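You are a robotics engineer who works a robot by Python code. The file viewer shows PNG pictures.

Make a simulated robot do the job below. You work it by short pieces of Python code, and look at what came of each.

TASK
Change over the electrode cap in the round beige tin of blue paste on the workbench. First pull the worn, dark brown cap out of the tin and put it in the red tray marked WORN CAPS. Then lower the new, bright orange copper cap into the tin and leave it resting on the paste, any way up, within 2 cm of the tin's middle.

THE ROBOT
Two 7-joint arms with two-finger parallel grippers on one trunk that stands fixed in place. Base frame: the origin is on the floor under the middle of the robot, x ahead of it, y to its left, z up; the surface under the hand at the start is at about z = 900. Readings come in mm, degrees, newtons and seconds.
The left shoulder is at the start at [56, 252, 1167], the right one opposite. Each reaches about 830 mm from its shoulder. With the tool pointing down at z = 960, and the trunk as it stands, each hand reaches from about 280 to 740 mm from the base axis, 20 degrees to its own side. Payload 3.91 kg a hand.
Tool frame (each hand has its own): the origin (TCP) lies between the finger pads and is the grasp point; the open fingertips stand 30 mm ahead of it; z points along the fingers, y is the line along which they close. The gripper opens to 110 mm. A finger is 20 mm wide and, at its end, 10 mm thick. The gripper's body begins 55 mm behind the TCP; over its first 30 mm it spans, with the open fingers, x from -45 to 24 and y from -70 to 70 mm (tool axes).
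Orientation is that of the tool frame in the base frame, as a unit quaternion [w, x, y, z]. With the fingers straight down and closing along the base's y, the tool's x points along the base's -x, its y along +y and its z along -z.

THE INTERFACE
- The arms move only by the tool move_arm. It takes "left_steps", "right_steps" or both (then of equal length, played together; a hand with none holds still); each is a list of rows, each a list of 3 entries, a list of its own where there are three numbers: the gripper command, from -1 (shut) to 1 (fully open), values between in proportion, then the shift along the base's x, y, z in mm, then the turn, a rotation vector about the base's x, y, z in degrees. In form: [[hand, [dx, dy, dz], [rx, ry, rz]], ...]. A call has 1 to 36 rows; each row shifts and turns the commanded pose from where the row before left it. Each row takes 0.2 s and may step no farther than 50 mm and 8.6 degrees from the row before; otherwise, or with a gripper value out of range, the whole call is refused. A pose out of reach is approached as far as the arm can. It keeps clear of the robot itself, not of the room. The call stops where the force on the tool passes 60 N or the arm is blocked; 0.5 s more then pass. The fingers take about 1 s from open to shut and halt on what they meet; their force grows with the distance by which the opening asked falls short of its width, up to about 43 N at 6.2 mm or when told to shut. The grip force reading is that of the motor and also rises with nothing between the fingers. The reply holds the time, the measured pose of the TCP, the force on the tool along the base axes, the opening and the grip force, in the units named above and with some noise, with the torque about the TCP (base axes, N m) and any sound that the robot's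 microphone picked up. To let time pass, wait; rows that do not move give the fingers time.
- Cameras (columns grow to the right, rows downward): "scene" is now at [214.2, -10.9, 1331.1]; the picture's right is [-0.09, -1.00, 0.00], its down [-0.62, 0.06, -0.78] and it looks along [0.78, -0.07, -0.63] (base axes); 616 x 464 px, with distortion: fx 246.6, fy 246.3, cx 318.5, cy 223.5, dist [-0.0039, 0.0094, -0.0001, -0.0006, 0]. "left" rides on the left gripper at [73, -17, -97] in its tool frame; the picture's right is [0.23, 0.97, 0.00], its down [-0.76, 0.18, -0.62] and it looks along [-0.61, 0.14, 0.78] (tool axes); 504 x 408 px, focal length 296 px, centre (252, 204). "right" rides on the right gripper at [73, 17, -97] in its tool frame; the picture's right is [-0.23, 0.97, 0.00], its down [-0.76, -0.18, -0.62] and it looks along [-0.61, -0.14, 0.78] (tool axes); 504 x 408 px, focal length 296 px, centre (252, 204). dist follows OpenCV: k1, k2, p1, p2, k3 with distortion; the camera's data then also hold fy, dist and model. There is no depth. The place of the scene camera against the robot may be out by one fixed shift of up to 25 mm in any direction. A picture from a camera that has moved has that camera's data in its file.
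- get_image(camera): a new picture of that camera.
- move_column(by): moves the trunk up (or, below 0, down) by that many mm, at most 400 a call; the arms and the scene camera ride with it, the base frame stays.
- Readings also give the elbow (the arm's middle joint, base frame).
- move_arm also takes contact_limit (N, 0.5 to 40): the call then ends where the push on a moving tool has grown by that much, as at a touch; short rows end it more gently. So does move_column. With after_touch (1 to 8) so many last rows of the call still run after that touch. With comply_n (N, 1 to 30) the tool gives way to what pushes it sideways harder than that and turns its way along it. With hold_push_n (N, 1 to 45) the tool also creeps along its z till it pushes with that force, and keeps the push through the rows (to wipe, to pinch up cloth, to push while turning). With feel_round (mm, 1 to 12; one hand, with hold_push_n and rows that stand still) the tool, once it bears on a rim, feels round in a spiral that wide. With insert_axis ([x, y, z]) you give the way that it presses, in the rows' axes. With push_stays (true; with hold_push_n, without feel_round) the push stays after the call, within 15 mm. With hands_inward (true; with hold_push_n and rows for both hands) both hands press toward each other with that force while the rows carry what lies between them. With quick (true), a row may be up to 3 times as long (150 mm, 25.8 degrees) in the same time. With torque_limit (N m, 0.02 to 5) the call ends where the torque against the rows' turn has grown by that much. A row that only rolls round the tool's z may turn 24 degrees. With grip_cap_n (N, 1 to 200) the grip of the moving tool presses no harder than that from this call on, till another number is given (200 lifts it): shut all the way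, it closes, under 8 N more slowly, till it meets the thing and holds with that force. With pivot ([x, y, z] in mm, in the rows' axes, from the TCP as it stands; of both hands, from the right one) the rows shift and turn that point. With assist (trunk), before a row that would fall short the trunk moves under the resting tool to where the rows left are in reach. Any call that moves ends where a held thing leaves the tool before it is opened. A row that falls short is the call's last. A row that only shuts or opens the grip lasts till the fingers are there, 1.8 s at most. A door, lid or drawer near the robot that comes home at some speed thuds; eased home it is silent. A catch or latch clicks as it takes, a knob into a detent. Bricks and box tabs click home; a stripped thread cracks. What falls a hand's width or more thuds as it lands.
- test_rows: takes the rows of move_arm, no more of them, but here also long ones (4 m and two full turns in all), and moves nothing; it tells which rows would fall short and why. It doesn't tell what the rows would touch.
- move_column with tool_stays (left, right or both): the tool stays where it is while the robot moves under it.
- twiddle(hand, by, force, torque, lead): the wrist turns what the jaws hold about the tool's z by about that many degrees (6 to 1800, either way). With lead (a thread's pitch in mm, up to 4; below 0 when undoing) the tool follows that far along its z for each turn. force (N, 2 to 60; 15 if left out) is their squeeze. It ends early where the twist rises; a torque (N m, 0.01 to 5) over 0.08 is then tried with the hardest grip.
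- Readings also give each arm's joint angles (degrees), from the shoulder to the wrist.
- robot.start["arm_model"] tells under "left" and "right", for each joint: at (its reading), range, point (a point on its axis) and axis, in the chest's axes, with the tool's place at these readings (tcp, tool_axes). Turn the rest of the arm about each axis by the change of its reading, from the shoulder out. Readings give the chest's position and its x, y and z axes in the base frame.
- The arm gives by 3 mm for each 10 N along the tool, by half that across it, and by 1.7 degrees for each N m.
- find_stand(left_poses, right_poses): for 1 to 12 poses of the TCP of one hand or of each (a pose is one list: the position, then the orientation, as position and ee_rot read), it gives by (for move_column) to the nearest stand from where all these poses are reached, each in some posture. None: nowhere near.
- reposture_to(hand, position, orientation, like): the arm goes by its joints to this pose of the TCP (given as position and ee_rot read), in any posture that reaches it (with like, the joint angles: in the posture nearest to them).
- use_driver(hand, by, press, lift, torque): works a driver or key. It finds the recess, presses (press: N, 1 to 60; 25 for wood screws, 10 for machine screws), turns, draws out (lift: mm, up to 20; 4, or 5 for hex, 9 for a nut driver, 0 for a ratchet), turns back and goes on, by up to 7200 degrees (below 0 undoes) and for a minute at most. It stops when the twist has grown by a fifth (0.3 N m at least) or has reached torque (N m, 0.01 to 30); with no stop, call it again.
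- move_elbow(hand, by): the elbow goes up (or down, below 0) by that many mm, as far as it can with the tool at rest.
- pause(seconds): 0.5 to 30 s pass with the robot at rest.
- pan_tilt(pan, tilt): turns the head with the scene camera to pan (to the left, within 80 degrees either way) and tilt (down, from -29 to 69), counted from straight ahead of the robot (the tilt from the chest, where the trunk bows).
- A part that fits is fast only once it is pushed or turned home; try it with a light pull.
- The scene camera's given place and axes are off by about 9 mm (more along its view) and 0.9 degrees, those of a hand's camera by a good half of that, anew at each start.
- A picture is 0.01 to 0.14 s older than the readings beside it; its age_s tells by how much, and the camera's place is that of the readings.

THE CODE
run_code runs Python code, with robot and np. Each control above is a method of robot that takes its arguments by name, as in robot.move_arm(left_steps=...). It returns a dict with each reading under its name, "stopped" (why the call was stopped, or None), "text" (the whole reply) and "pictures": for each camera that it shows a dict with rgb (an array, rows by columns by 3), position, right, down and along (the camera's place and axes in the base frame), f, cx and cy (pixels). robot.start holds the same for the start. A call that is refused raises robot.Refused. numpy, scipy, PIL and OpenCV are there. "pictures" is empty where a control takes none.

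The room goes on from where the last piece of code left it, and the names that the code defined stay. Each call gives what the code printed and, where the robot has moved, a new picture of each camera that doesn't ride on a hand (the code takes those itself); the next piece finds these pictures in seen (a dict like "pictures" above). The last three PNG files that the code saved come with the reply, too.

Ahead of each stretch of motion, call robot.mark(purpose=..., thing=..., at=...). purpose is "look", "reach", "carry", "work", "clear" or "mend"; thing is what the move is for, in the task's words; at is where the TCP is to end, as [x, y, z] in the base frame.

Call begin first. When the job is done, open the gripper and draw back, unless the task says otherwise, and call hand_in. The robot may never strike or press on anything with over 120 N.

Request:
begin()

```text
The code runs in /workdir/runs/start0.
t: 0.0
left_position: [360.4, 62.6, 1176.4]
left_ee_rot: [0.0, 0.0, 1.0, -0.001]
left_force: [0.0, -0.4, 0.3]
left_wrist_torque: [-0.03, 0.01, -0.02]
left_width: 109.9
left_finger_force: 0.0
left_joint angles: [135.0, 24.2, -76.8, 111.7, -63.3, 102.1, -87.3]
left_elbow: [346.7, 365.3, 1286.7]
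right_position: [329.2, -280.3, 1157.1]
right_ee_rot: [0.0, 0.0, 1.0, 0.0]
right_force: [-0.1, 0.1, -0.9]
right_wrist_torque: [0.01, 0.0, 0.0]
right_width: 110.0
right_finger_force: 0.0
right_joint angles: [12.5, 127.0, 35.5, 129.6, -49.4, 81.5, -128.1]
right_elbow: [121.6, -508.5, 1374.0]
trunk travel left (down, up): [-428.0, 86.0]
chest position: [37.8, -0.6, 1174.5]
chest axes: [[0.9156, 0.0, -0.402], [0.0, 1.0, 0.0], [0.402, 0.0, 0.9156]]
head pan, tilt: [-5.4, 38.8]
at 0 s; pictures: scene
```

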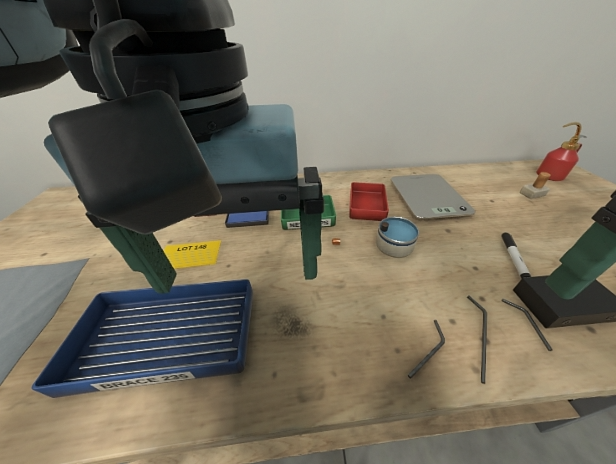

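```python
from PIL import Image
import cv2
print(robot.start.keys())
print(robot.start['arm_model'])
P={}
for c in ['scene','left','right']:
    r=robot.get_image(camera=c)
    p=r['pictures'][c]; P[c]=p
    print(c,{k:v for k,v in p.items() if k!='rgb'})
im=Image.fromarray(P['scene']['rgb'])
im.crop((270,160,490,290)).resize((1320,780),Image.LANCZOS).save('a.png')
Image.fromarray(P['left']['rgb']).resize((1008,816),Image.LANCZOS).save('l.png')
Image.fromarray(P['right']['rgb']).resize((1008,816),Image.LANCZOS).save('r.png')
```

```text
dict_keys(['stopped', 'text', 't', 'left_position', 'left_ee_rot', 'left_force', 'left_wrist_torque', 'left_width', 'left_finger_force', 'left_joint angles', 'left_elbow', 'right_position', 'right_ee_rot', 'right_force', 'right_wrist_torque', 'right_width', 'right_finger_force', 'right_joint angles', 'right_elbow', 'trunk travel left (down, up)', 'chest position', 'chest axes', 'head pan, tilt', 'pictures', 'arm_model'])
{'left': {'at': [134.99, 24.17, -76.82, 111.67, -63.28, 102.07, -87.29], 'range': [[-66.0, 170.0], [-23.0, 147.0], [-147.0, 147.0], [2.0, 144.0], [-164.0, 164.0], [-115.0, 115.0], [-172.0, 172.0]], 'point': [[20.0, 182.0, 0.0], [20.0, 252.0, 0.0], [84.4, 292.9, 64.4], [238.4, 361.6, 227.9], [245.3, 267.2, 267.9], [219.0, 63.2, 304.2], [241.1, 63.1, 253.8]], 'axis': [[0.0, -1.0, 0.0], [-0.707, 0.0, 0.7073], [-0.6452, -0.4095, -0.645], [0.7544, -0.208, -0.6226], [0.126, 0.9767, -0.1736], [0.9147, -0.0466, 0.4015], [-0.4019, 0.0006, 0.9157]], 'slides': [False, False, False, False, False, False, False], 'tcp': [295.4, 63.1, 130.2], 'tool_axes': [[-0.9157, -0.0007, -0.4019], [-0.0004, 1.0, -0.0008], [0.4019, -0.0006, -0.9157]]}, 'right': {'at': [12.45, 127.02, 35.46, 129.55, -49.42, 81.45, -128.14], 'range': [[-66.0, 170.0],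 [-23.0, 147.0], [-147.0, 147.0], [2.0, 144.0], [-164.0, 164.0], [-115.0, 115.0], [-172.0, 172.0]], 'point': [[20.0, -182.0, 0.0], [20.0, -252.0, 0.0], [7.0, -331.7, 58.7], [-2.3, -507.2, 214.5], [68.8, -442.6, 250.9], [198.1, -280.1, 273.8], [220.2, -280.1, 223.5]], 'axis': [[0.0, -1.0, 0.0], [-0.9765, 0.0, -0.2156], [-0.1298, -0.7984, 0.588], [-0.7067, 0.4904, 0.5099], [0.6189, 0.7777, 0.1098], [-0.72, 0.6177, -0.3163], [0.4023, 0.0001, -0.9155]], 'slides': [False, False, False, False, False, False, False], 'tcp': [274.5, -280.1, 99.9], 'tool_axes': [[-0.9155, 0.0, -0.4023], [0.0, 1.0, 0.0001], [0.4023, 0.0001, -0.9155]]}}
scene {'position': array([ 214.2,  -10.9, 1331.1]), 'right': array([-0.0945, -0.9955,  0.    ]), 'down': array([-0.6241,  0.0592, -0.7791]), 'along': array([ 0.7756, -0.0736, -0.6269]), 'f': 246.6, 'cx': 318.5, 'cy': 223.5, 'fy': 246.3, 'dist': array([-0.0039,  0.0094, -0.0001, -0.0006,  0.    ]), 'model': 'radial', 'age_s': 0.062}
left {'position': array([ 287.3,   45.2, 1271.4]), 'right': array([-2.282e-01,  9.736e-01,  4.000e-04]), 'down': array([0.7614, 0.1783, 0.6232]), 'along': array([ 0.6067,  0.1425, -0.782 ]), 'f': 295.8, 'cx': 252.0, 'cy': 204.0, 'age_s': 0.062}
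right {'position': array([ 256.8, -263.8, 1254. ]), 'right': array([2.277e-01, 9.737e-01, 2.000e-04]), 'down': array([ 0.7612, -0.1782,  0.6235]), 'along': array([ 0.6072, -0.1418, -0.7818]), 'f': 295.8, 'cx': 252.0, 'cy': 204.0, 'age_s': 0.063}
at 0 s; pictures: a.png, l.png, r.png
```

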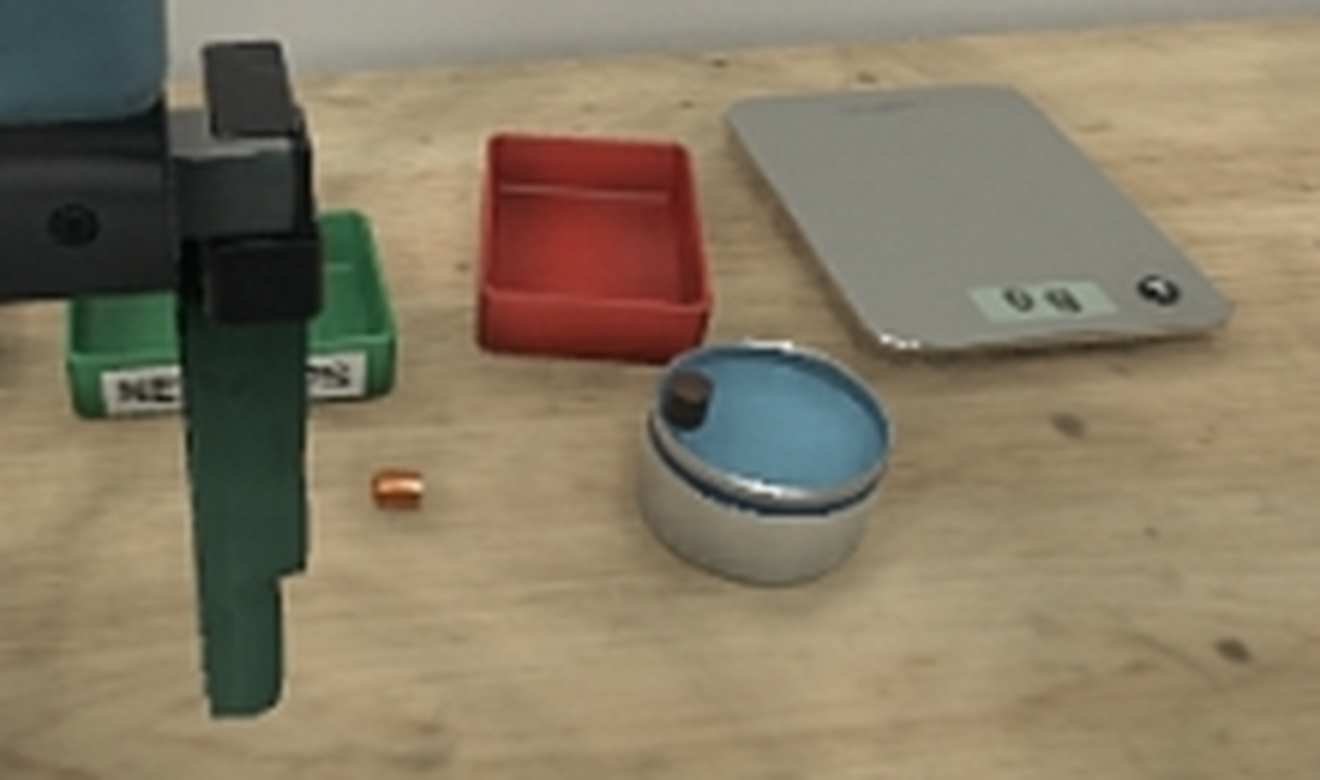

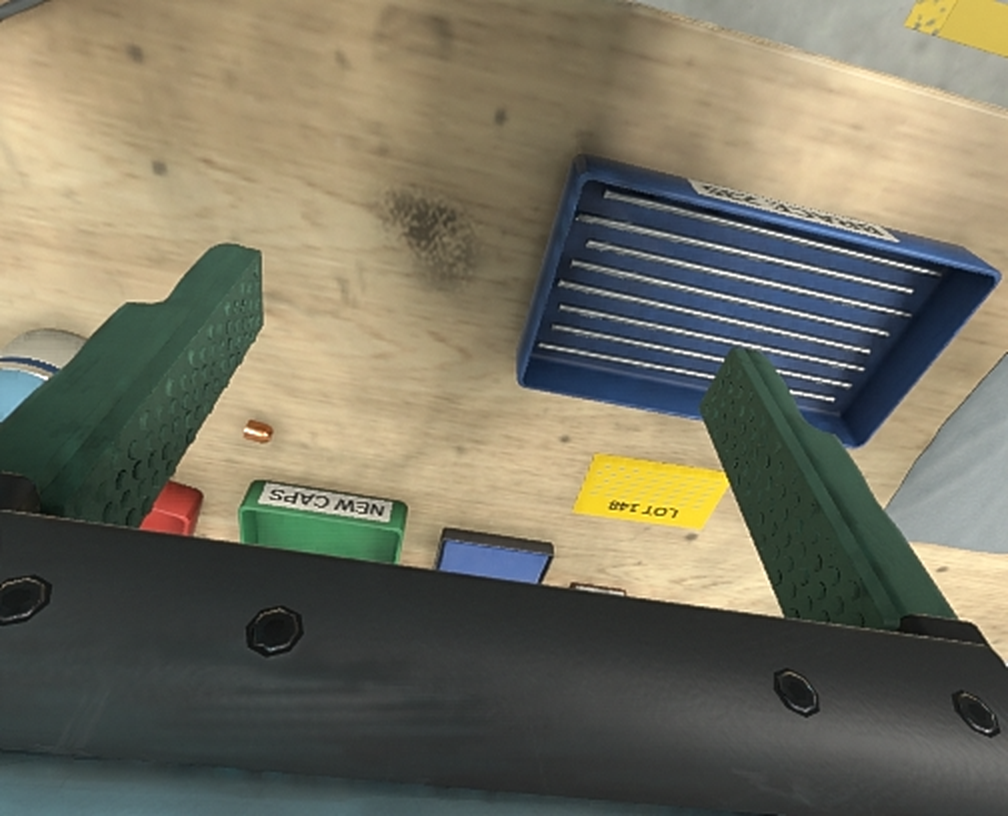

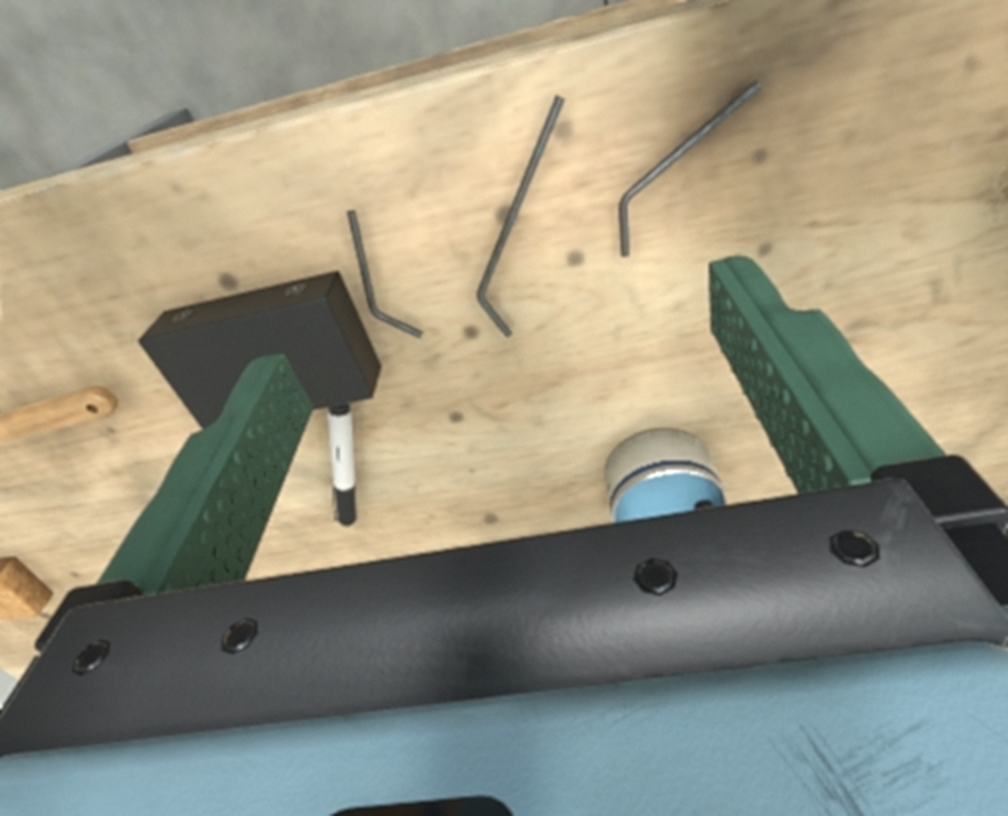

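```python
def ray(p,u,v):
    if 'dist' in p:
        K=np.array([[p['f'],0,p['cx']],[0,p['fy'],p['cy']],[0,0,1]])
        x,y=cv2.undistortPoints(np.array([[[u,v]]],float),K,np.array(p['dist']))[0,0]
    else:
        x=(u-p['cx'])/p['f'];y=(v-p['cy'])/p['f']
    d=p['along']+x*p['right']+y*p['down']
    return np.array(p['position'],float),d/np.linalg.norm(d)
def onz(p,u,v,z):
    o,d=ray(p,u,v); return o+d*(z-o[2])/d[2]
def proj(p,X):
    X=np.atleast_2d(X)-p['position']
    c=np.stack([X@p['right'],X@p['down'],X@p['along']],1)
    if 'dist' in p:
        K=np.array([[p['f'],0,p['cx']],[0,p['fy'],p['cy']],[0,0,1]])
        return cv2.projectPoints(c,np.zeros(3),np.zeros(3),K,np.array(p['dist']))[0][:,0]
    return np.stack([p['cx']+p['f']*c[:,0]/c[:,2],p['cy']+p['f']*c[:,1]/c[:,2]],1)
def tri(*obs):
    A=np.zeros((3,3));b=np.zeros(3);R=[]
    for p,u,v in obs:
        o,d=ray(p,u,v);M=np.eye(3)-np.outer(d,d);A+=M;b+=M@o;R.append((o,M))
    X=np.linalg.solve(A,b)
    return X,[round(float(np.linalg.norm(M@(X-o))),2) for o,M in R]
def crop(p,box,s,name):
    im=Image.fromarray(p['rgb']).crop(box)
    im.resize((im.width*s,im.height*s),Image.BICUBIC).save(name)
np.set_printoptions(precision=1,suppress=True)
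S=P['scene']
print('new',tri((S,270+398/6-.5,160+488/6-.5),(P['left'],128.5,215.5)))
print('spot',tri((S,292,326),(P['left'],214,113)))
print('key',tri((S,483,382),(P['right'],279.5,48.5)),tri((S,436,320),(P['right'],312,127)),tri((S,468,297),(P['right'],254,167)))
for z in (900,):
    print('new',onz(S,336,241,z+6))
    print('tin bottom front',onz(S,270+770/6,160+582/6,z))
    for h in (35,40,45,50):
        print(h,'tin top',onz(S,270+770/6,160+420/6,z+h),onz(S,270+650/6,160+405/6,z+h),onz(S,270+893/6,160+440/6,z+h),onz(S,270+785/6,160+503/6,z+h))
    print('tray',[onz(S,270+a/6,160+b/6,z) for a,b in [(480,350),(700,365)]],[onz(S,270+a/6,160+b/6,z+28) for a,b in [(480,290),(710,305),(490,135),(690,143)]])
crop(S,(365,205,430,265),14,'a.png')
crop(S,(0,130,330,300),4,'b.png')
crop(P['left'],(60,190,340,310),4,'l.png')
```

```text
new (array([689.7, -98.7, 869.5]), [11.61, 11.61])
spot (array([449.7,  23.1, 893.1]), [9.48, 9.48])
key (array([ 321.4, -251.8,  942.3]), [0.46, 0.46]) (array([ 412.3, -229.6,  941.5]), [4.34, 4.34]) (array([ 446.2, -304.4,  946.6]), [5.01, 5.01])
new [665.6 -98.2 906. ]
tin bottom front [ 602.4 -239.2  900. ]
35 tin top [ 659.9 -252.3  935. ] [ 674.1 -205.6  935. ] [ 642.9 -297.9  935. ] [ 611.  -240.9  935. ]
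40 tin top [ 654.2 -249.3  940. ] [ 668.3 -203.1  940. ] [ 637.5 -294.2  940. ] [ 606. -238.  940.]
45 tin top [ 648.6 -246.2  945. ] [ 662.4 -200.7  945. ] [ 632.  -290.6  945. ] [ 601.  -235.1  945. ]
50 tin top [ 643.  -243.2  950. ] [ 656.6 -198.2  950. ] [ 626.6 -287.   950. ] [ 595.9 -232.2  950. ]
tray [array([ 762.6, -153.6,  900. ]), array([ 741.3, -254.6,  900. ])] [array([ 772.6, -153.3,  928. ]), array([ 750.6, -257.4,  928. ]), array([ 917. , -187.2,  928. ]), array([ 898.1, -293.8,  928. ])]
at 0 s; pictures: a.png, b.png, l.png
```

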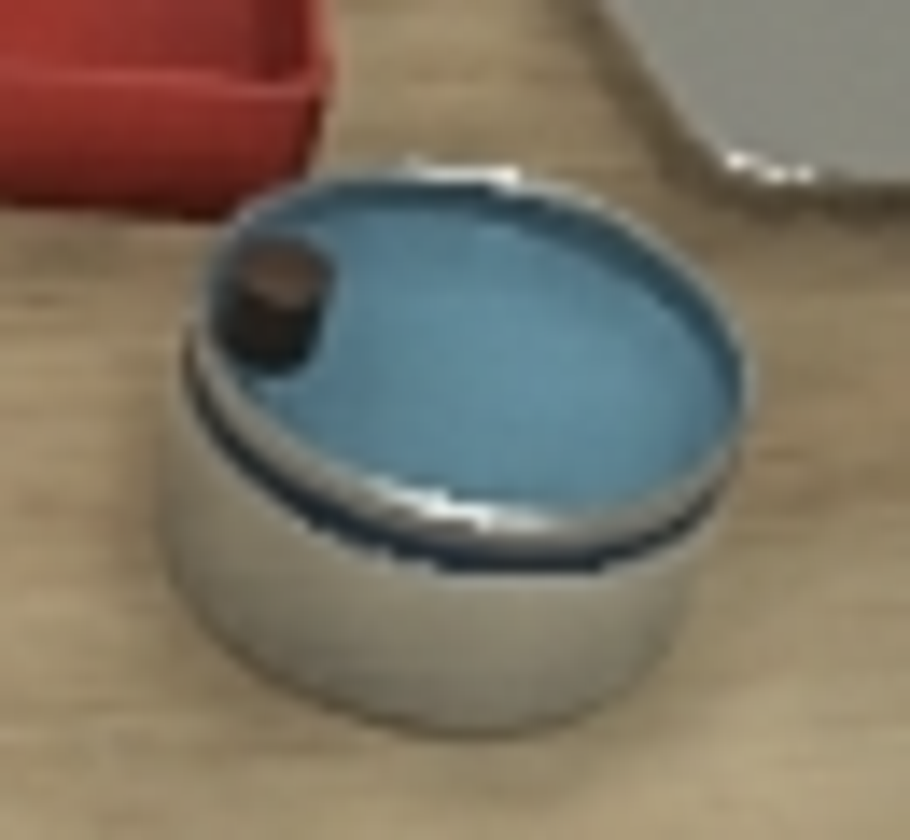

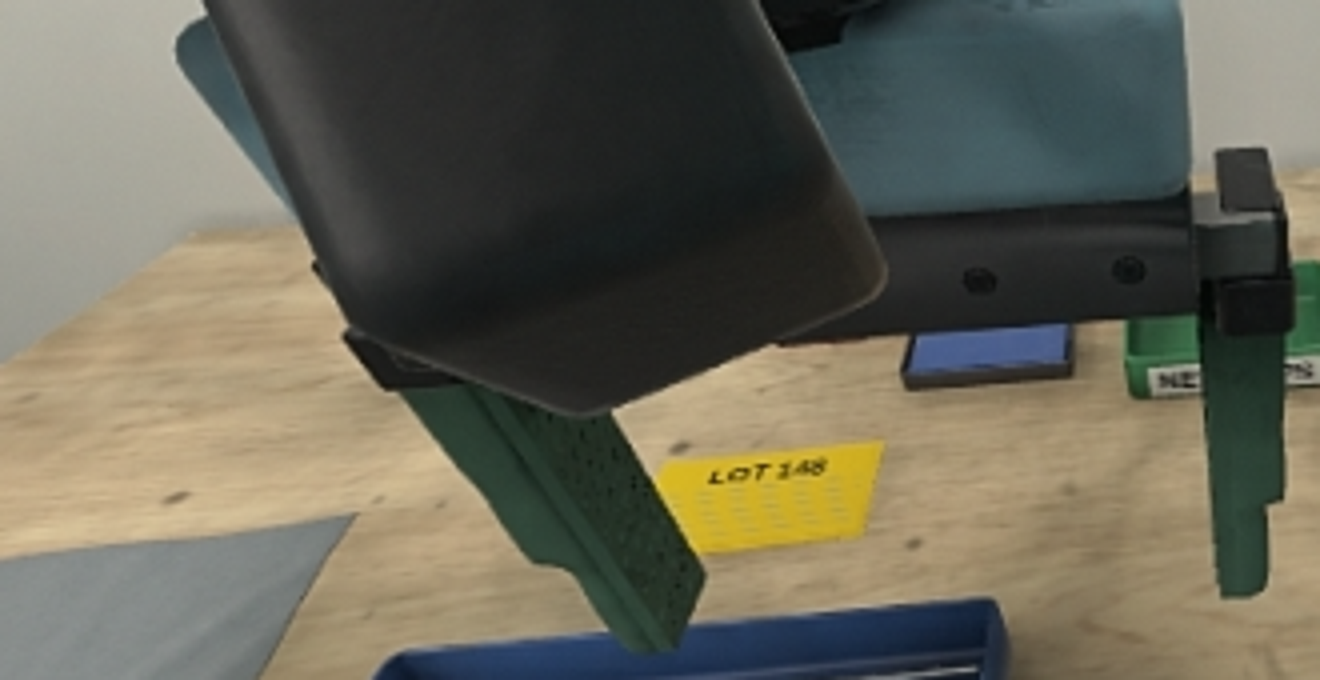

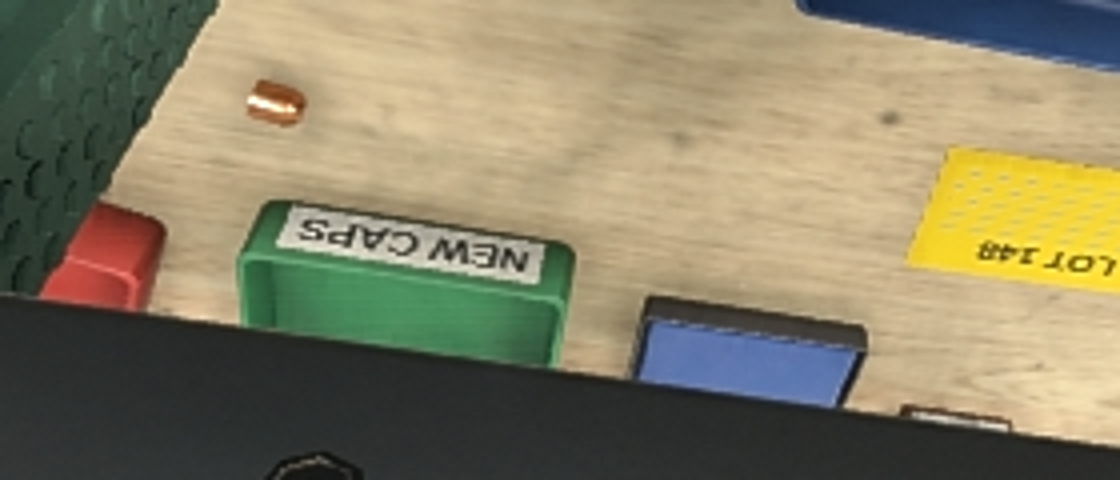

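```python
def ortho(p,z,x0,x1,y0,y1,s):
    xs=np.arange(x1,x0,-1/s);ys=np.arange(y1,y0,-1/s)
    X,Y=np.meshgrid(xs,ys,indexing='ij')
    pts=np.stack([X.ravel(),Y.ravel(),np.full(X.size,z)],1)
    c=pts-p['position'];cz=c@p['along'];x=(c@p['right'])/cz;y=(c@p['down'])/cz
    if 'dist' in p:
        k1,k2,p1,p2,k3=p['dist'];r2=x*x+y*y;g=1+k1*r2+k2*r2*r2
        x,y=x*g+2*p1*x*y+p2*(r2+2*x*x),y*g+p1*(r2+2*y*y)+2*p2*x*y
    u=(p['cx']+p['f']*x).reshape(X.shape).astype(np.float32);v=(p['cy']+p.get('fy',p['f'])*y).reshape(X.shape).astype(np.float32)
    return cv2.remap(p['rgb'],u,v,cv2.INTER_CUBIC)
def avgpic(c,n=6):
    ps=[robot.get_image(camera=c)['pictures'][c] for i in range(n)]
    p=dict(ps[-1]);p['rgb']=np.mean([q['rgb'].astype(float) for q in ps],0).round().astype(np.uint8)
    for k in ['position','right','down','along']: p[k]=np.mean([q[k] for q in ps],0)
    return p
P={c:avgpic(c) for c in P}
S=P['scene']
for c,n in zip(P,'alr'):
    Image.fromarray(ortho(P[c],900,250,950,-550,350,1.2)).save(n+'.png')
```

```text
at 0 s; pictures: a.png, l.png, r.png
```

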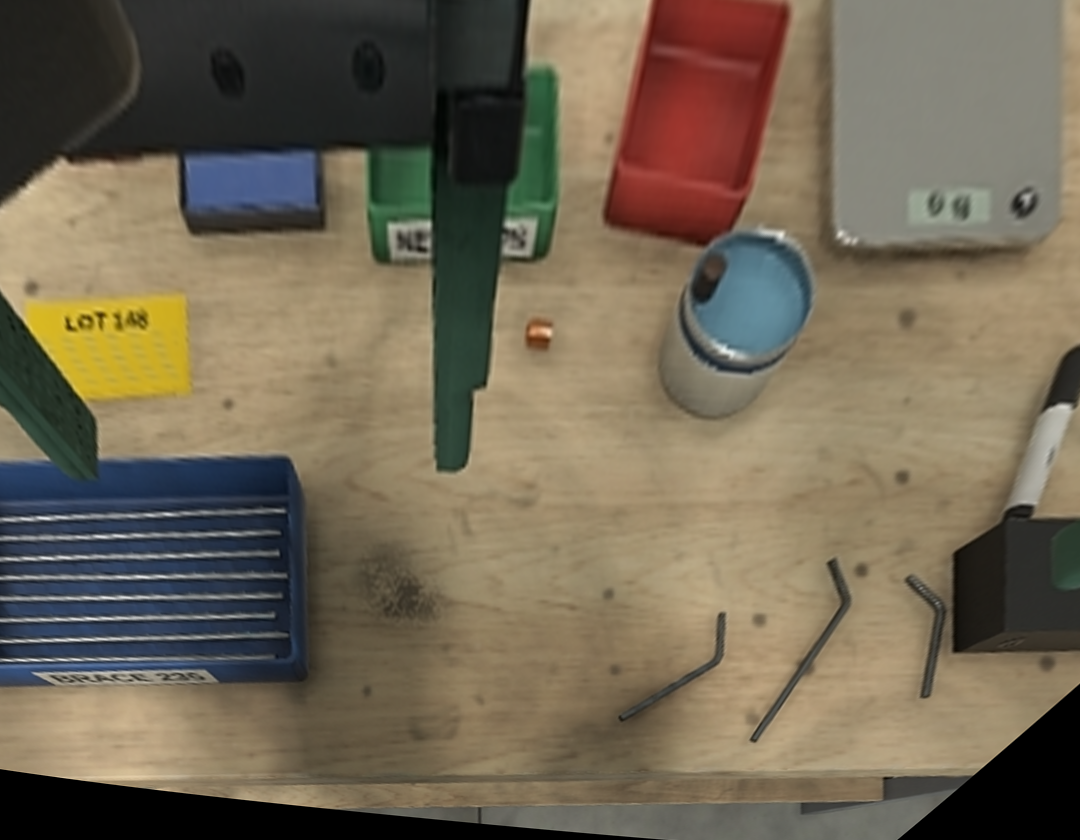

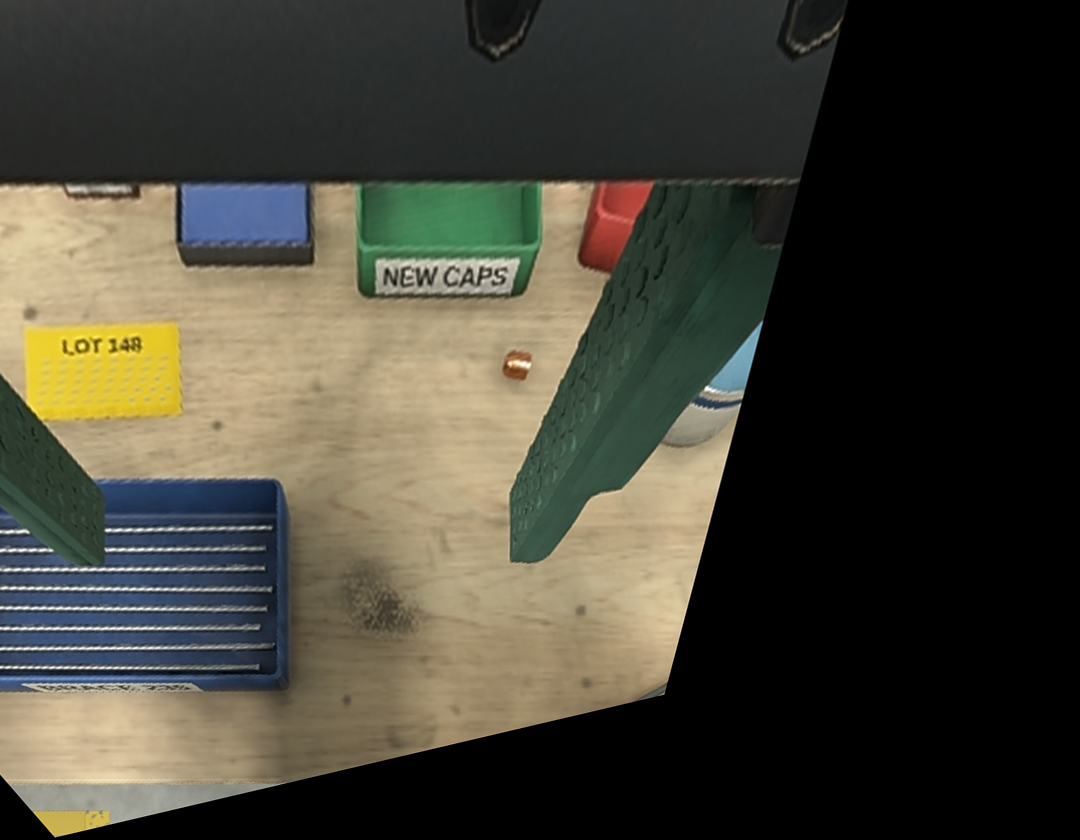

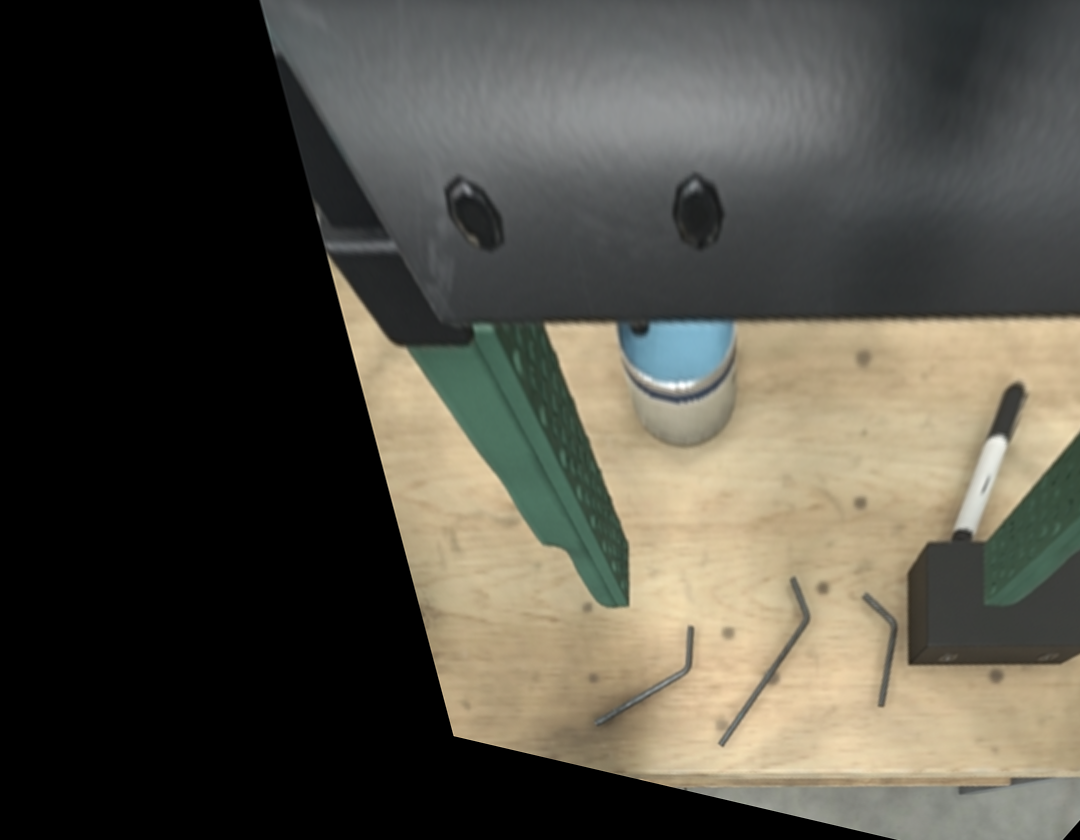

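```python
def o2px(p,a,b,z=900,x1=950,y1=350,s=1.2):
    return proj(p,np.array([x1-b/s,y1-a/s,z]))[0]
marks=[
 dict(scene=(608,594),left=(580,610),right=(587,607)),
 dict(scene=(615,668),left=(586,683),right=(593,678)),
 dict(scene=(367,691),left=(346,700)),
 dict(scene=(228,404),left=(217,425)),
 dict(scene=(31,288),left=(30,313)),
 dict(scene=(186,294),left=(179,323)),
 dict(scene=(191,393),left=(181,414)),
 dict(scene=(331,360),left=(317,386)),
 dict(scene=(907,318),right=(863,357)),
 dict(scene=(902,477),right=(860,502)),
 dict(scene=(861,570),right=(823,588)),
 dict(scene=(759,620),right=(728,633)),
 dict(scene=(1047,663),right=(996,676)),
]
from scipy.optimize import least_squares
from scipy.spatial.transform import Rotation as Rot
def corr(p,d):
    q=dict(p);R=Rot.from_rotvec(np.radians(d[3:6]))
    q['position']=p['position']+d[:3]
    for k in['right','down','along']:q[k]=R.apply(p[k])
    return q
obs=[(i,c,o2px(P[c],*m[c])) for i,m in enumerate(marks) for c in m]
def res(x):
    cams={c:corr(P[c],x[6*j:6*j+6]) for j,c in enumerate(['scene','left','right'])}
    z=x[18];pts=x[19:].reshape(-1,2)
    r=[(proj(cams[c],np.r_[pts[i],z])[0]-uv)/0.5 for i,c,uv in obs]
    return np.concatenate(r+[x[0:3]/15,x[3:6]/0.6,x[6:9]/3,x[9:12]/0.35,x[12:15]/3,x[15:18]/0.35,[(z-900)/8]])
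x0=np.r_[np.zeros(18),900,np.array([[950-m['scene'][1]/1.2,350-m['scene'][0]/1.2] for m in marks]).ravel()]
sol=least_squares(res,x0);print(np.round(sol.x[:19],2).tolist(),sol.cost)
dS=sol.x[:6];Sc=corr(S,dS);zt=sol.x[18]
Lc=corr(P['left'],sol.x[6:12]);Rc=corr(P['right'],sol.x[12:18])
print('new',tri((Sc,270+398/6-.5,160+488/6-.5),(Lc,128.5,215.5)),onz(Sc,335.8,240.8,zt+8))
crop(P['right'],(330,110,430,210),9,'r.png')
crop(P['right'],(80,160,180,260),9,'l.png')
crop(S,(340,175,430,265),11,'a.png')
```

```text
[5.88, 13.76, -14.42, 0.65, 0.79, -0.28, 1.87, -1.35, -1.82, 0.09, -0.26, 0.29, -2.1, 0.8, 3.13, 0.03, -0.08, -0.03, 894.75] 7.091022619873155
new (array([641.5, -76.8, 908.1]), [0.1, 0.1]) [647.  -77.8 902.7]
at 0 s; pictures: r.png, l.png, a.png
```

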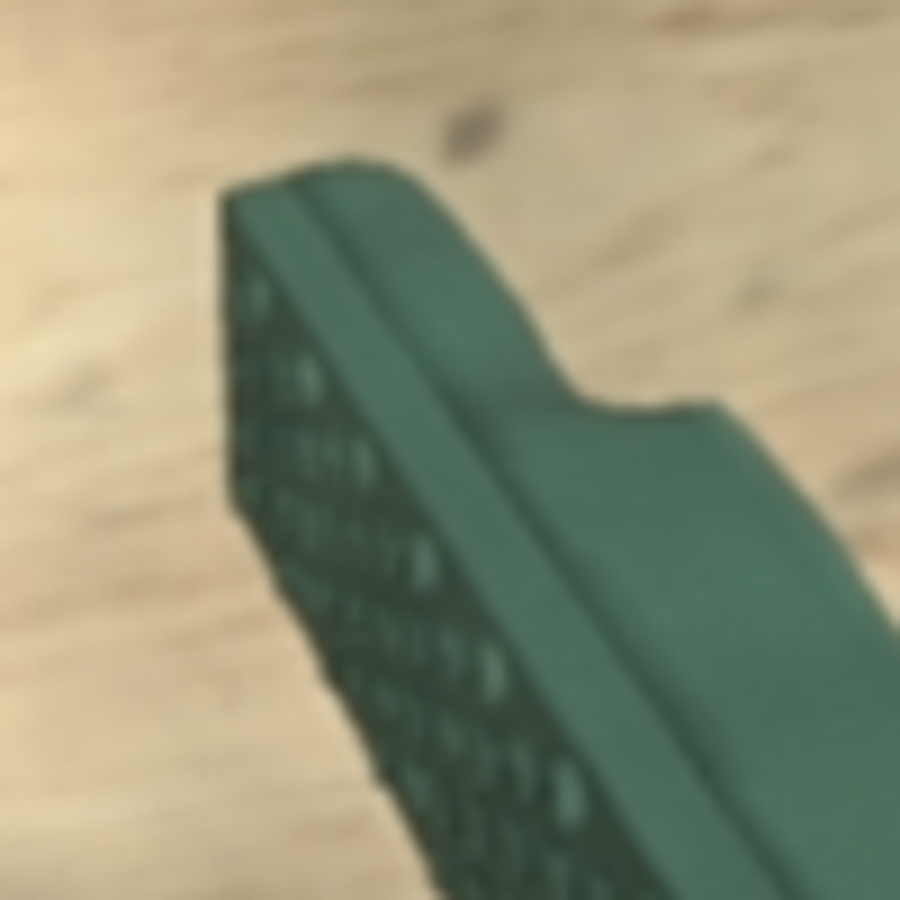

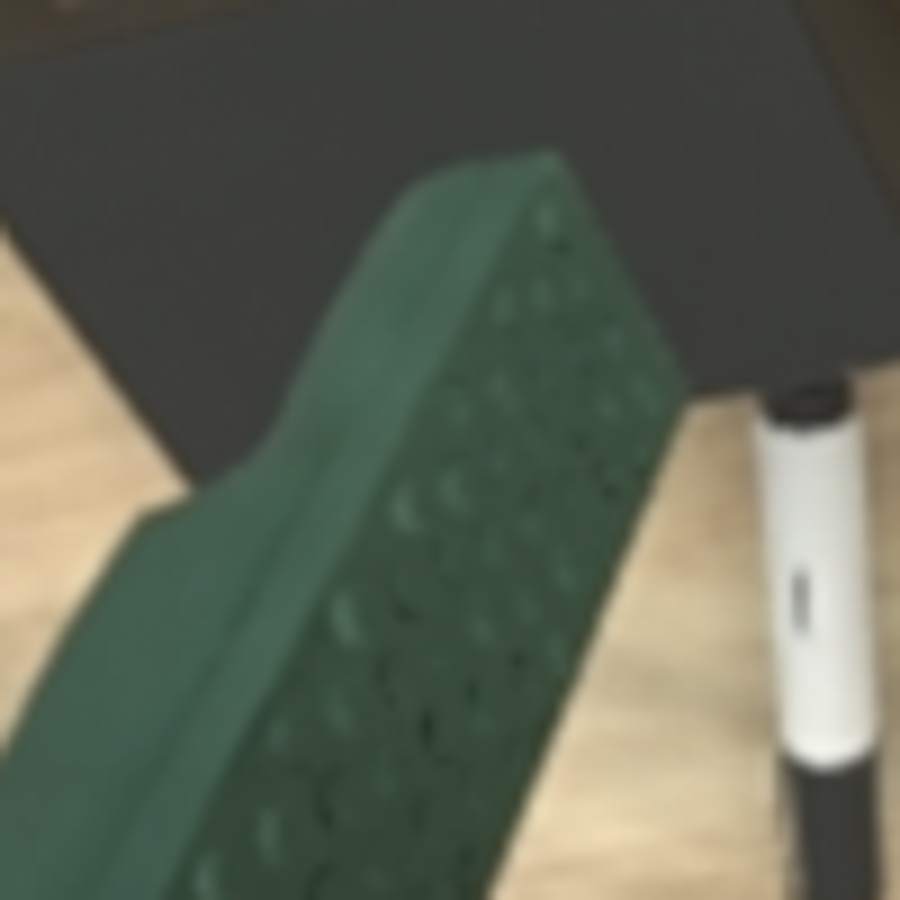

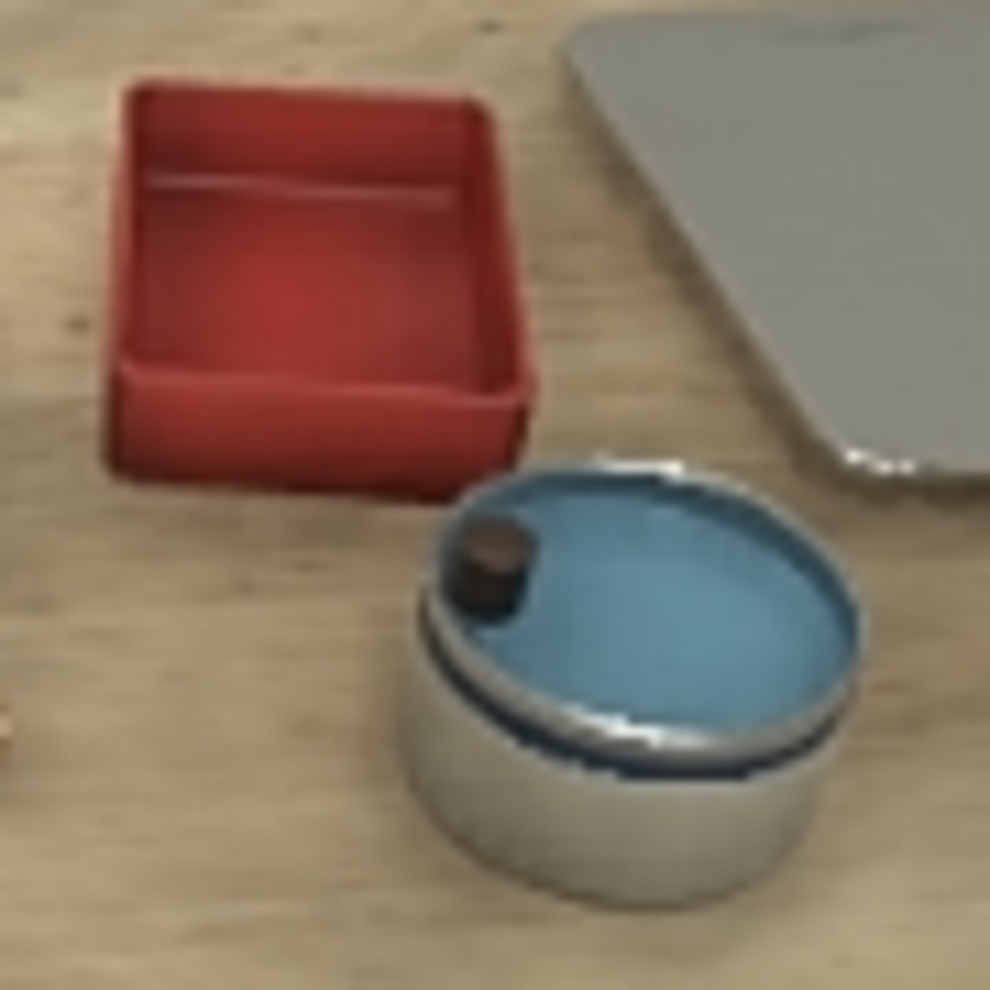

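```python
def Rq(q): return Rot.from_quat([q[1],q[2],q[3],q[0]])
st=robot.start
def tool2base(st,h,X): return np.array(st[h+'_position'])+Rq(st[h+'_ee_rot']).apply(X)
FT=np.array([[10,55,30],[-10,55,30],[10,-55,30],[-10,-55,30.]])
for h in ['left','right']:
    print(h,proj(P[h],tool2base(st,h,FT)).tolist(), proj(Sc,tool2base(st,h,FT)))
crop(P['left'],(80,105,180,205),9,'l.png')
crop(P['left'],(320,150,420,250),9,'r.png')
crop(S,(130,220,340,310),6,'a.png')
```

```text
left [[365.0874572305654, 169.60554774427203], [347.919103337661, 200.64583620972934], [136.21036370626905, 121.31331695330395], [136.59547085597364, 159.9062797718238]] [[164.2 293. ]
 [172.9 273.6]
 [299.6 281. ]
 [298.7 263.1]]
right [[368.10530422271574, 117.52534384581011], [367.6677768241895, 156.14850063010994], [140.62890448415635, 166.0663717752976], [157.56655747435104, 197.21112289688182]] [[573.6 301.2]
 [553.6 282.1]
 [699.2 291.8]
 [668.3 273. ]]
at 0 s; pictures: l.png, r.png, a.png
```

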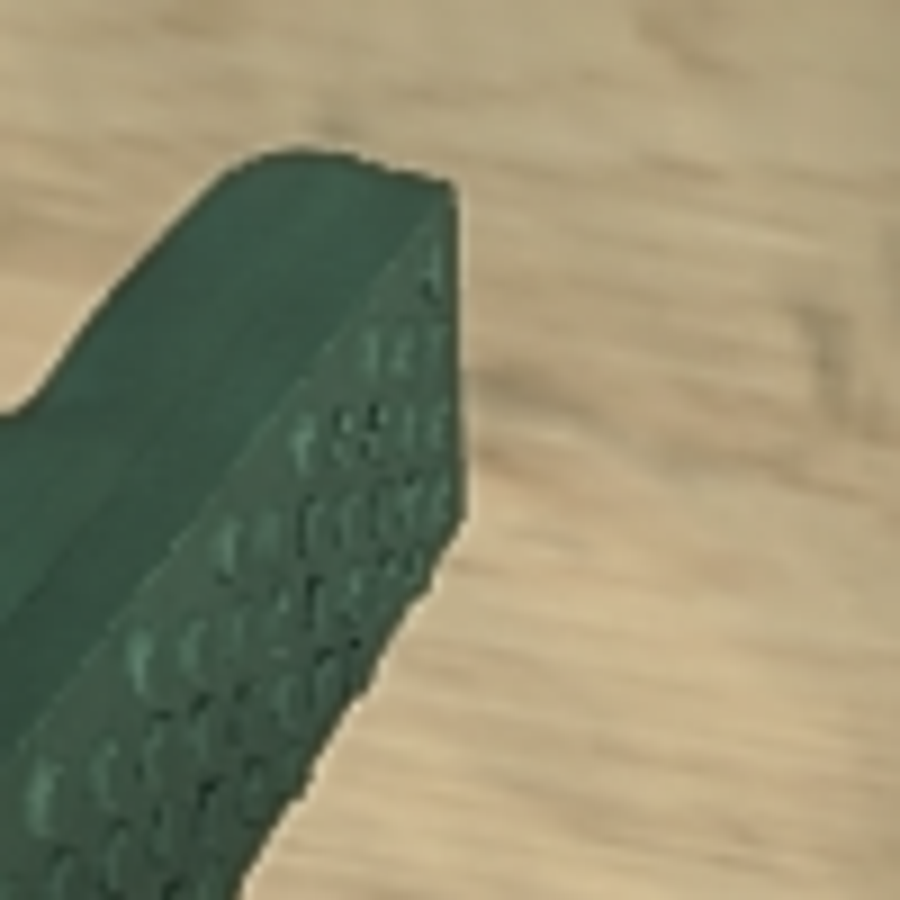

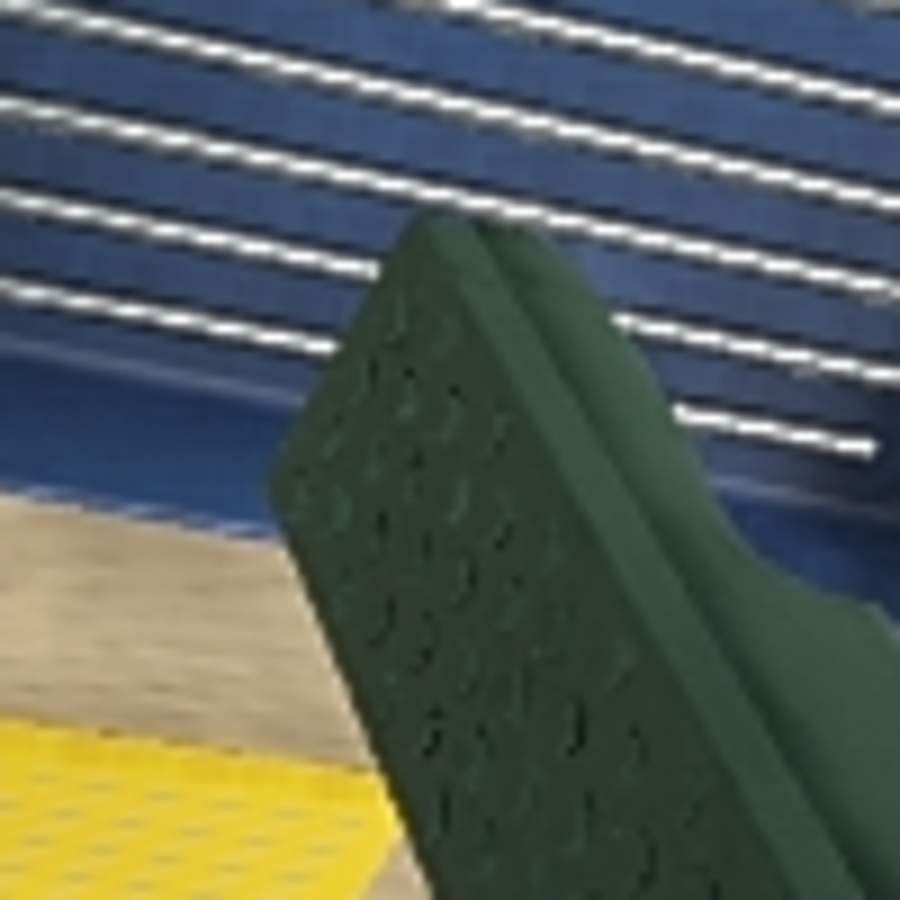

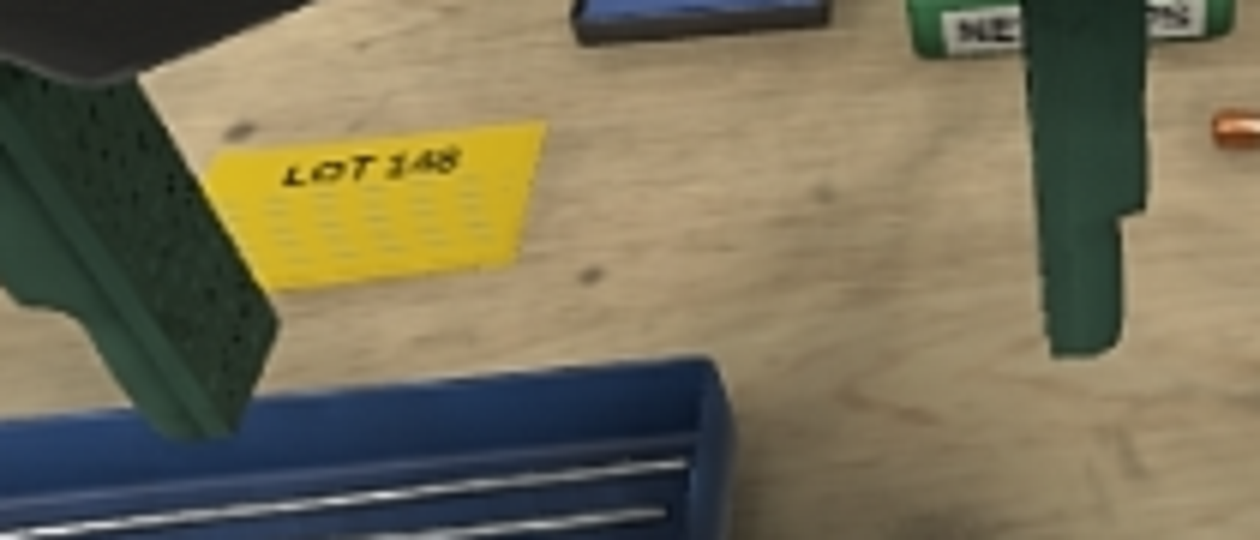

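```python
fR=np.array([[330+222/9,110+192/9],[330+232/9,110+503/9],[80+555/9,160+148/9],[80+690/9,160+385/9]])-.5
fL=np.array([[320+425/9,150+205/9],[320+268/9,150+485/9],[80+456/9,105+185/9],[80+466/9,105+525/9]])-.5
fS=np.array([[130+235/6,220+437/6],[130+280/6,220+322/6],[130+1050/6,220+357/6]])-.5
def pri(p,d,a,b,r):
    return np.r_[d[:3]@p['right']/a,d[:3]@p['down']/a,d[:3]@p['along']/b,d[3:]/r]
def res(x):
    cams={c:corr(P[c],x[6*j:6*j+6]) for j,c in enumerate(['scene','left','right'])}
    z=x[18];pts=x[19:].reshape(-1,2)
    r=[(proj(cams[c],np.r_[pts[i],z])[0]-uv)/0.5 for i,c,uv in obs]
    r+=[((proj(cams['right'],tool2base(st,'right',FT))-fR)/0.8).ravel(),((proj(cams['left'],tool2base(st,'left',FT))-fL)/0.8).ravel(),((proj(cams['scene'],tool2base(st,'left',FT[:3]))-fS)/0.8).ravel()]
    return np.concatenate(r+[x[0:3]/15,x[3:6]/0.6,pri(P['left'],x[6:12],2.5,6,.35),pri(P['right'],x[12:18],2.5,6,.35),[(z-900)/8]])
sol=least_squares(res,sol.x);print(np.round(sol.x[:19],2).tolist(),sol.cost);print(sol.fun[-41:])
dS=sol.x[:6];Sc=corr(S,dS);zt=sol.x[18]
Lc=corr(P['left'],sol.x[6:12]);Rc=corr(P['right'],sol.x[12:18])
print('new',tri((Sc,270+398/6-.5,160+488/6-.5),(Lc,128.5,215.5)),onz(Sc,335.8,240.8,zt+8))
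def A(a,b): return 340+a/11-.5,175+b/11-.5
rim=[A(425,570),A(450,510),A(520,468),A(620,458),A(720,475),A(810,535),A(868,630),A(820,715),A(700,748),A(580,725),A(480,660)]
bot=[A(400,735),A(440,810),A(530,880),A(640,908),A(740,890),A(805,830)]
def circ(X):
    X=np.array(X)[:,:2];s=np.linalg.lstsq(np.c_[2*X,np.ones(len(X))],(X**2).sum(1),rcond=None)[0]
    return s[:2],np.sqrt(s[2]+s[:2]@s[:2])
print('bot',circ([onz(Sc,*u,zt) for u in bot]))
for h in (40,45,50,55): print(h,circ([onz(Sc,*u,zt+h) for u in rim]),onz(Sc,*A(497,542),zt+h+10),onz(Sc,*A(484,597),zt+h-5))
print('tray',[onz(Sc,*A(*u),zt) for u in [(105,478),(450,503)]])
for h in (30,35,40): print(h,[onz(Sc,*A(*u),zt+h) for u in [(110,372),(535,402),(125,78),(492,95)]])
```

```text
[6.58, 19.19, -14.71, 0.5, 1.15, -0.73, 0.35, 0.68, -4.67, 0.21, -0.17, -0.1, -7.19, 4.78, 4.62, 0.15, -0.02, -0.15, 896.63] 18.18504034837893
[-0.  -1.2 -0.4 -0.2 -0.4 -0.9  1.   2.2 -0.2  0.2 -0.5  0.8  0.4 -1.6
  0.3  0.5 -0.4 -0.3  0.6 -0.8 -0.3  0.5  0.4  1.3 -1.   0.8  1.9 -1.2
  0.2 -1.   0.7  0.6 -0.5 -0.3  1.2 -1.4 -1.4  0.4 -0.1 -0.4 -0.4]
new (array([633.1, -74.5, 910.6]), [0.26, 0.26]) [639.7 -75.8 904.6]
bot (array([ 622.9, -216.6]), np.float64(43.5520324290348))
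40 (array([ 631.8, -220.6]), np.float64(45.92280800757315)) [ 640.2 -189.1  946.6] [ 639.7 -188.7  931.6]
45 (array([ 626.4, -217.5]), np.float64(45.31817520561177)) [ 634.5 -186.5  951.6] [ 634.2 -186.1  936.6]
50 (array([ 621. , -214.5]), np.float64(44.71354240365073)) [ 628.8 -183.8  956.6] [ 628.8 -183.6  941.6]
55 (array([ 615.6, -211.5]), np.float64(44.10890960169002)) [ 623.1 -181.1  961.6] [ 623.3 -181.   946.6]
tray [array([ 731.9, -127.5,  896.6]), array([ 712.6, -209.1,  896.6])]
30 [array([ 735.4, -127.2,  926.6]), array([ 711.9, -224.8,  926.6]), array([ 870.8, -159.4,  926.6]), array([ 849.8, -258.3,  926.6])]
35 [array([ 728.8, -125.5,  931.6]), array([ 705.6, -221.8,  931.6]), array([ 862.4, -157.3,  931.6]), array([ 841.7, -254.9,  931.6])]
40 [array([ 722.2, -123.7,  936.6]), array([ 699.3, -218.8,  936.6]), array([ 854.1, -155.1,  936.6]), array([ 833.6, -251.5,  936.6])]
at 0 s; pictures: none, as the robot has not moved
```

```python
R0=Rot.from_quat([0,1,0,0])
def Rz(a): return Rot.from_rotvec([0,0,np.radians(a)])
def wq(R): q=R.as_quat(); return [q[3],q[0],q[1],q[2]]
def g(w): return w/55-1
for yaw in (75,-105):
    r=robot.test_rows(right_steps=[[g(45),[300,90,-100],[0,0,yaw]],[g(45),[0,0,-80],[0,0,0]],[g(45),[0,0,50],[0,0,0]],[g(45),[130,5,0],[0,0,0]],[g(45),[0,0,-80],[0,0,0]],[g(45),[0,0,70],[0,0,0]],[g(45),[-122,110,0],[0,0,15]],[g(45),[0,0,-85],[0,0,0]]])
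    print(yaw,r['text'] if isinstance(r,dict) else r)
```

```text
75 right hand would fall short: row 1, 2, 3, 4, 5, 6, 7, 8 (row 1: joint 7 at its end (1 is at the shoulder); short by 120.0 mm and 27.0 degrees; another posture of the arm reaches the last pose; with assist the robot looks for a place from which the rows are in reach)
-105 right hand would fall short: row 1, 2, 3, 4, 5, 6, 7, 8 (row 1: joint 2 at its end (1 is at the shoulder); short by 59.0 mm and 19.0 degrees; another posture of the arm reaches the last pose; with assist the robot looks for a place from which the rows are in reach)
at 0 s; pictures: scene
```

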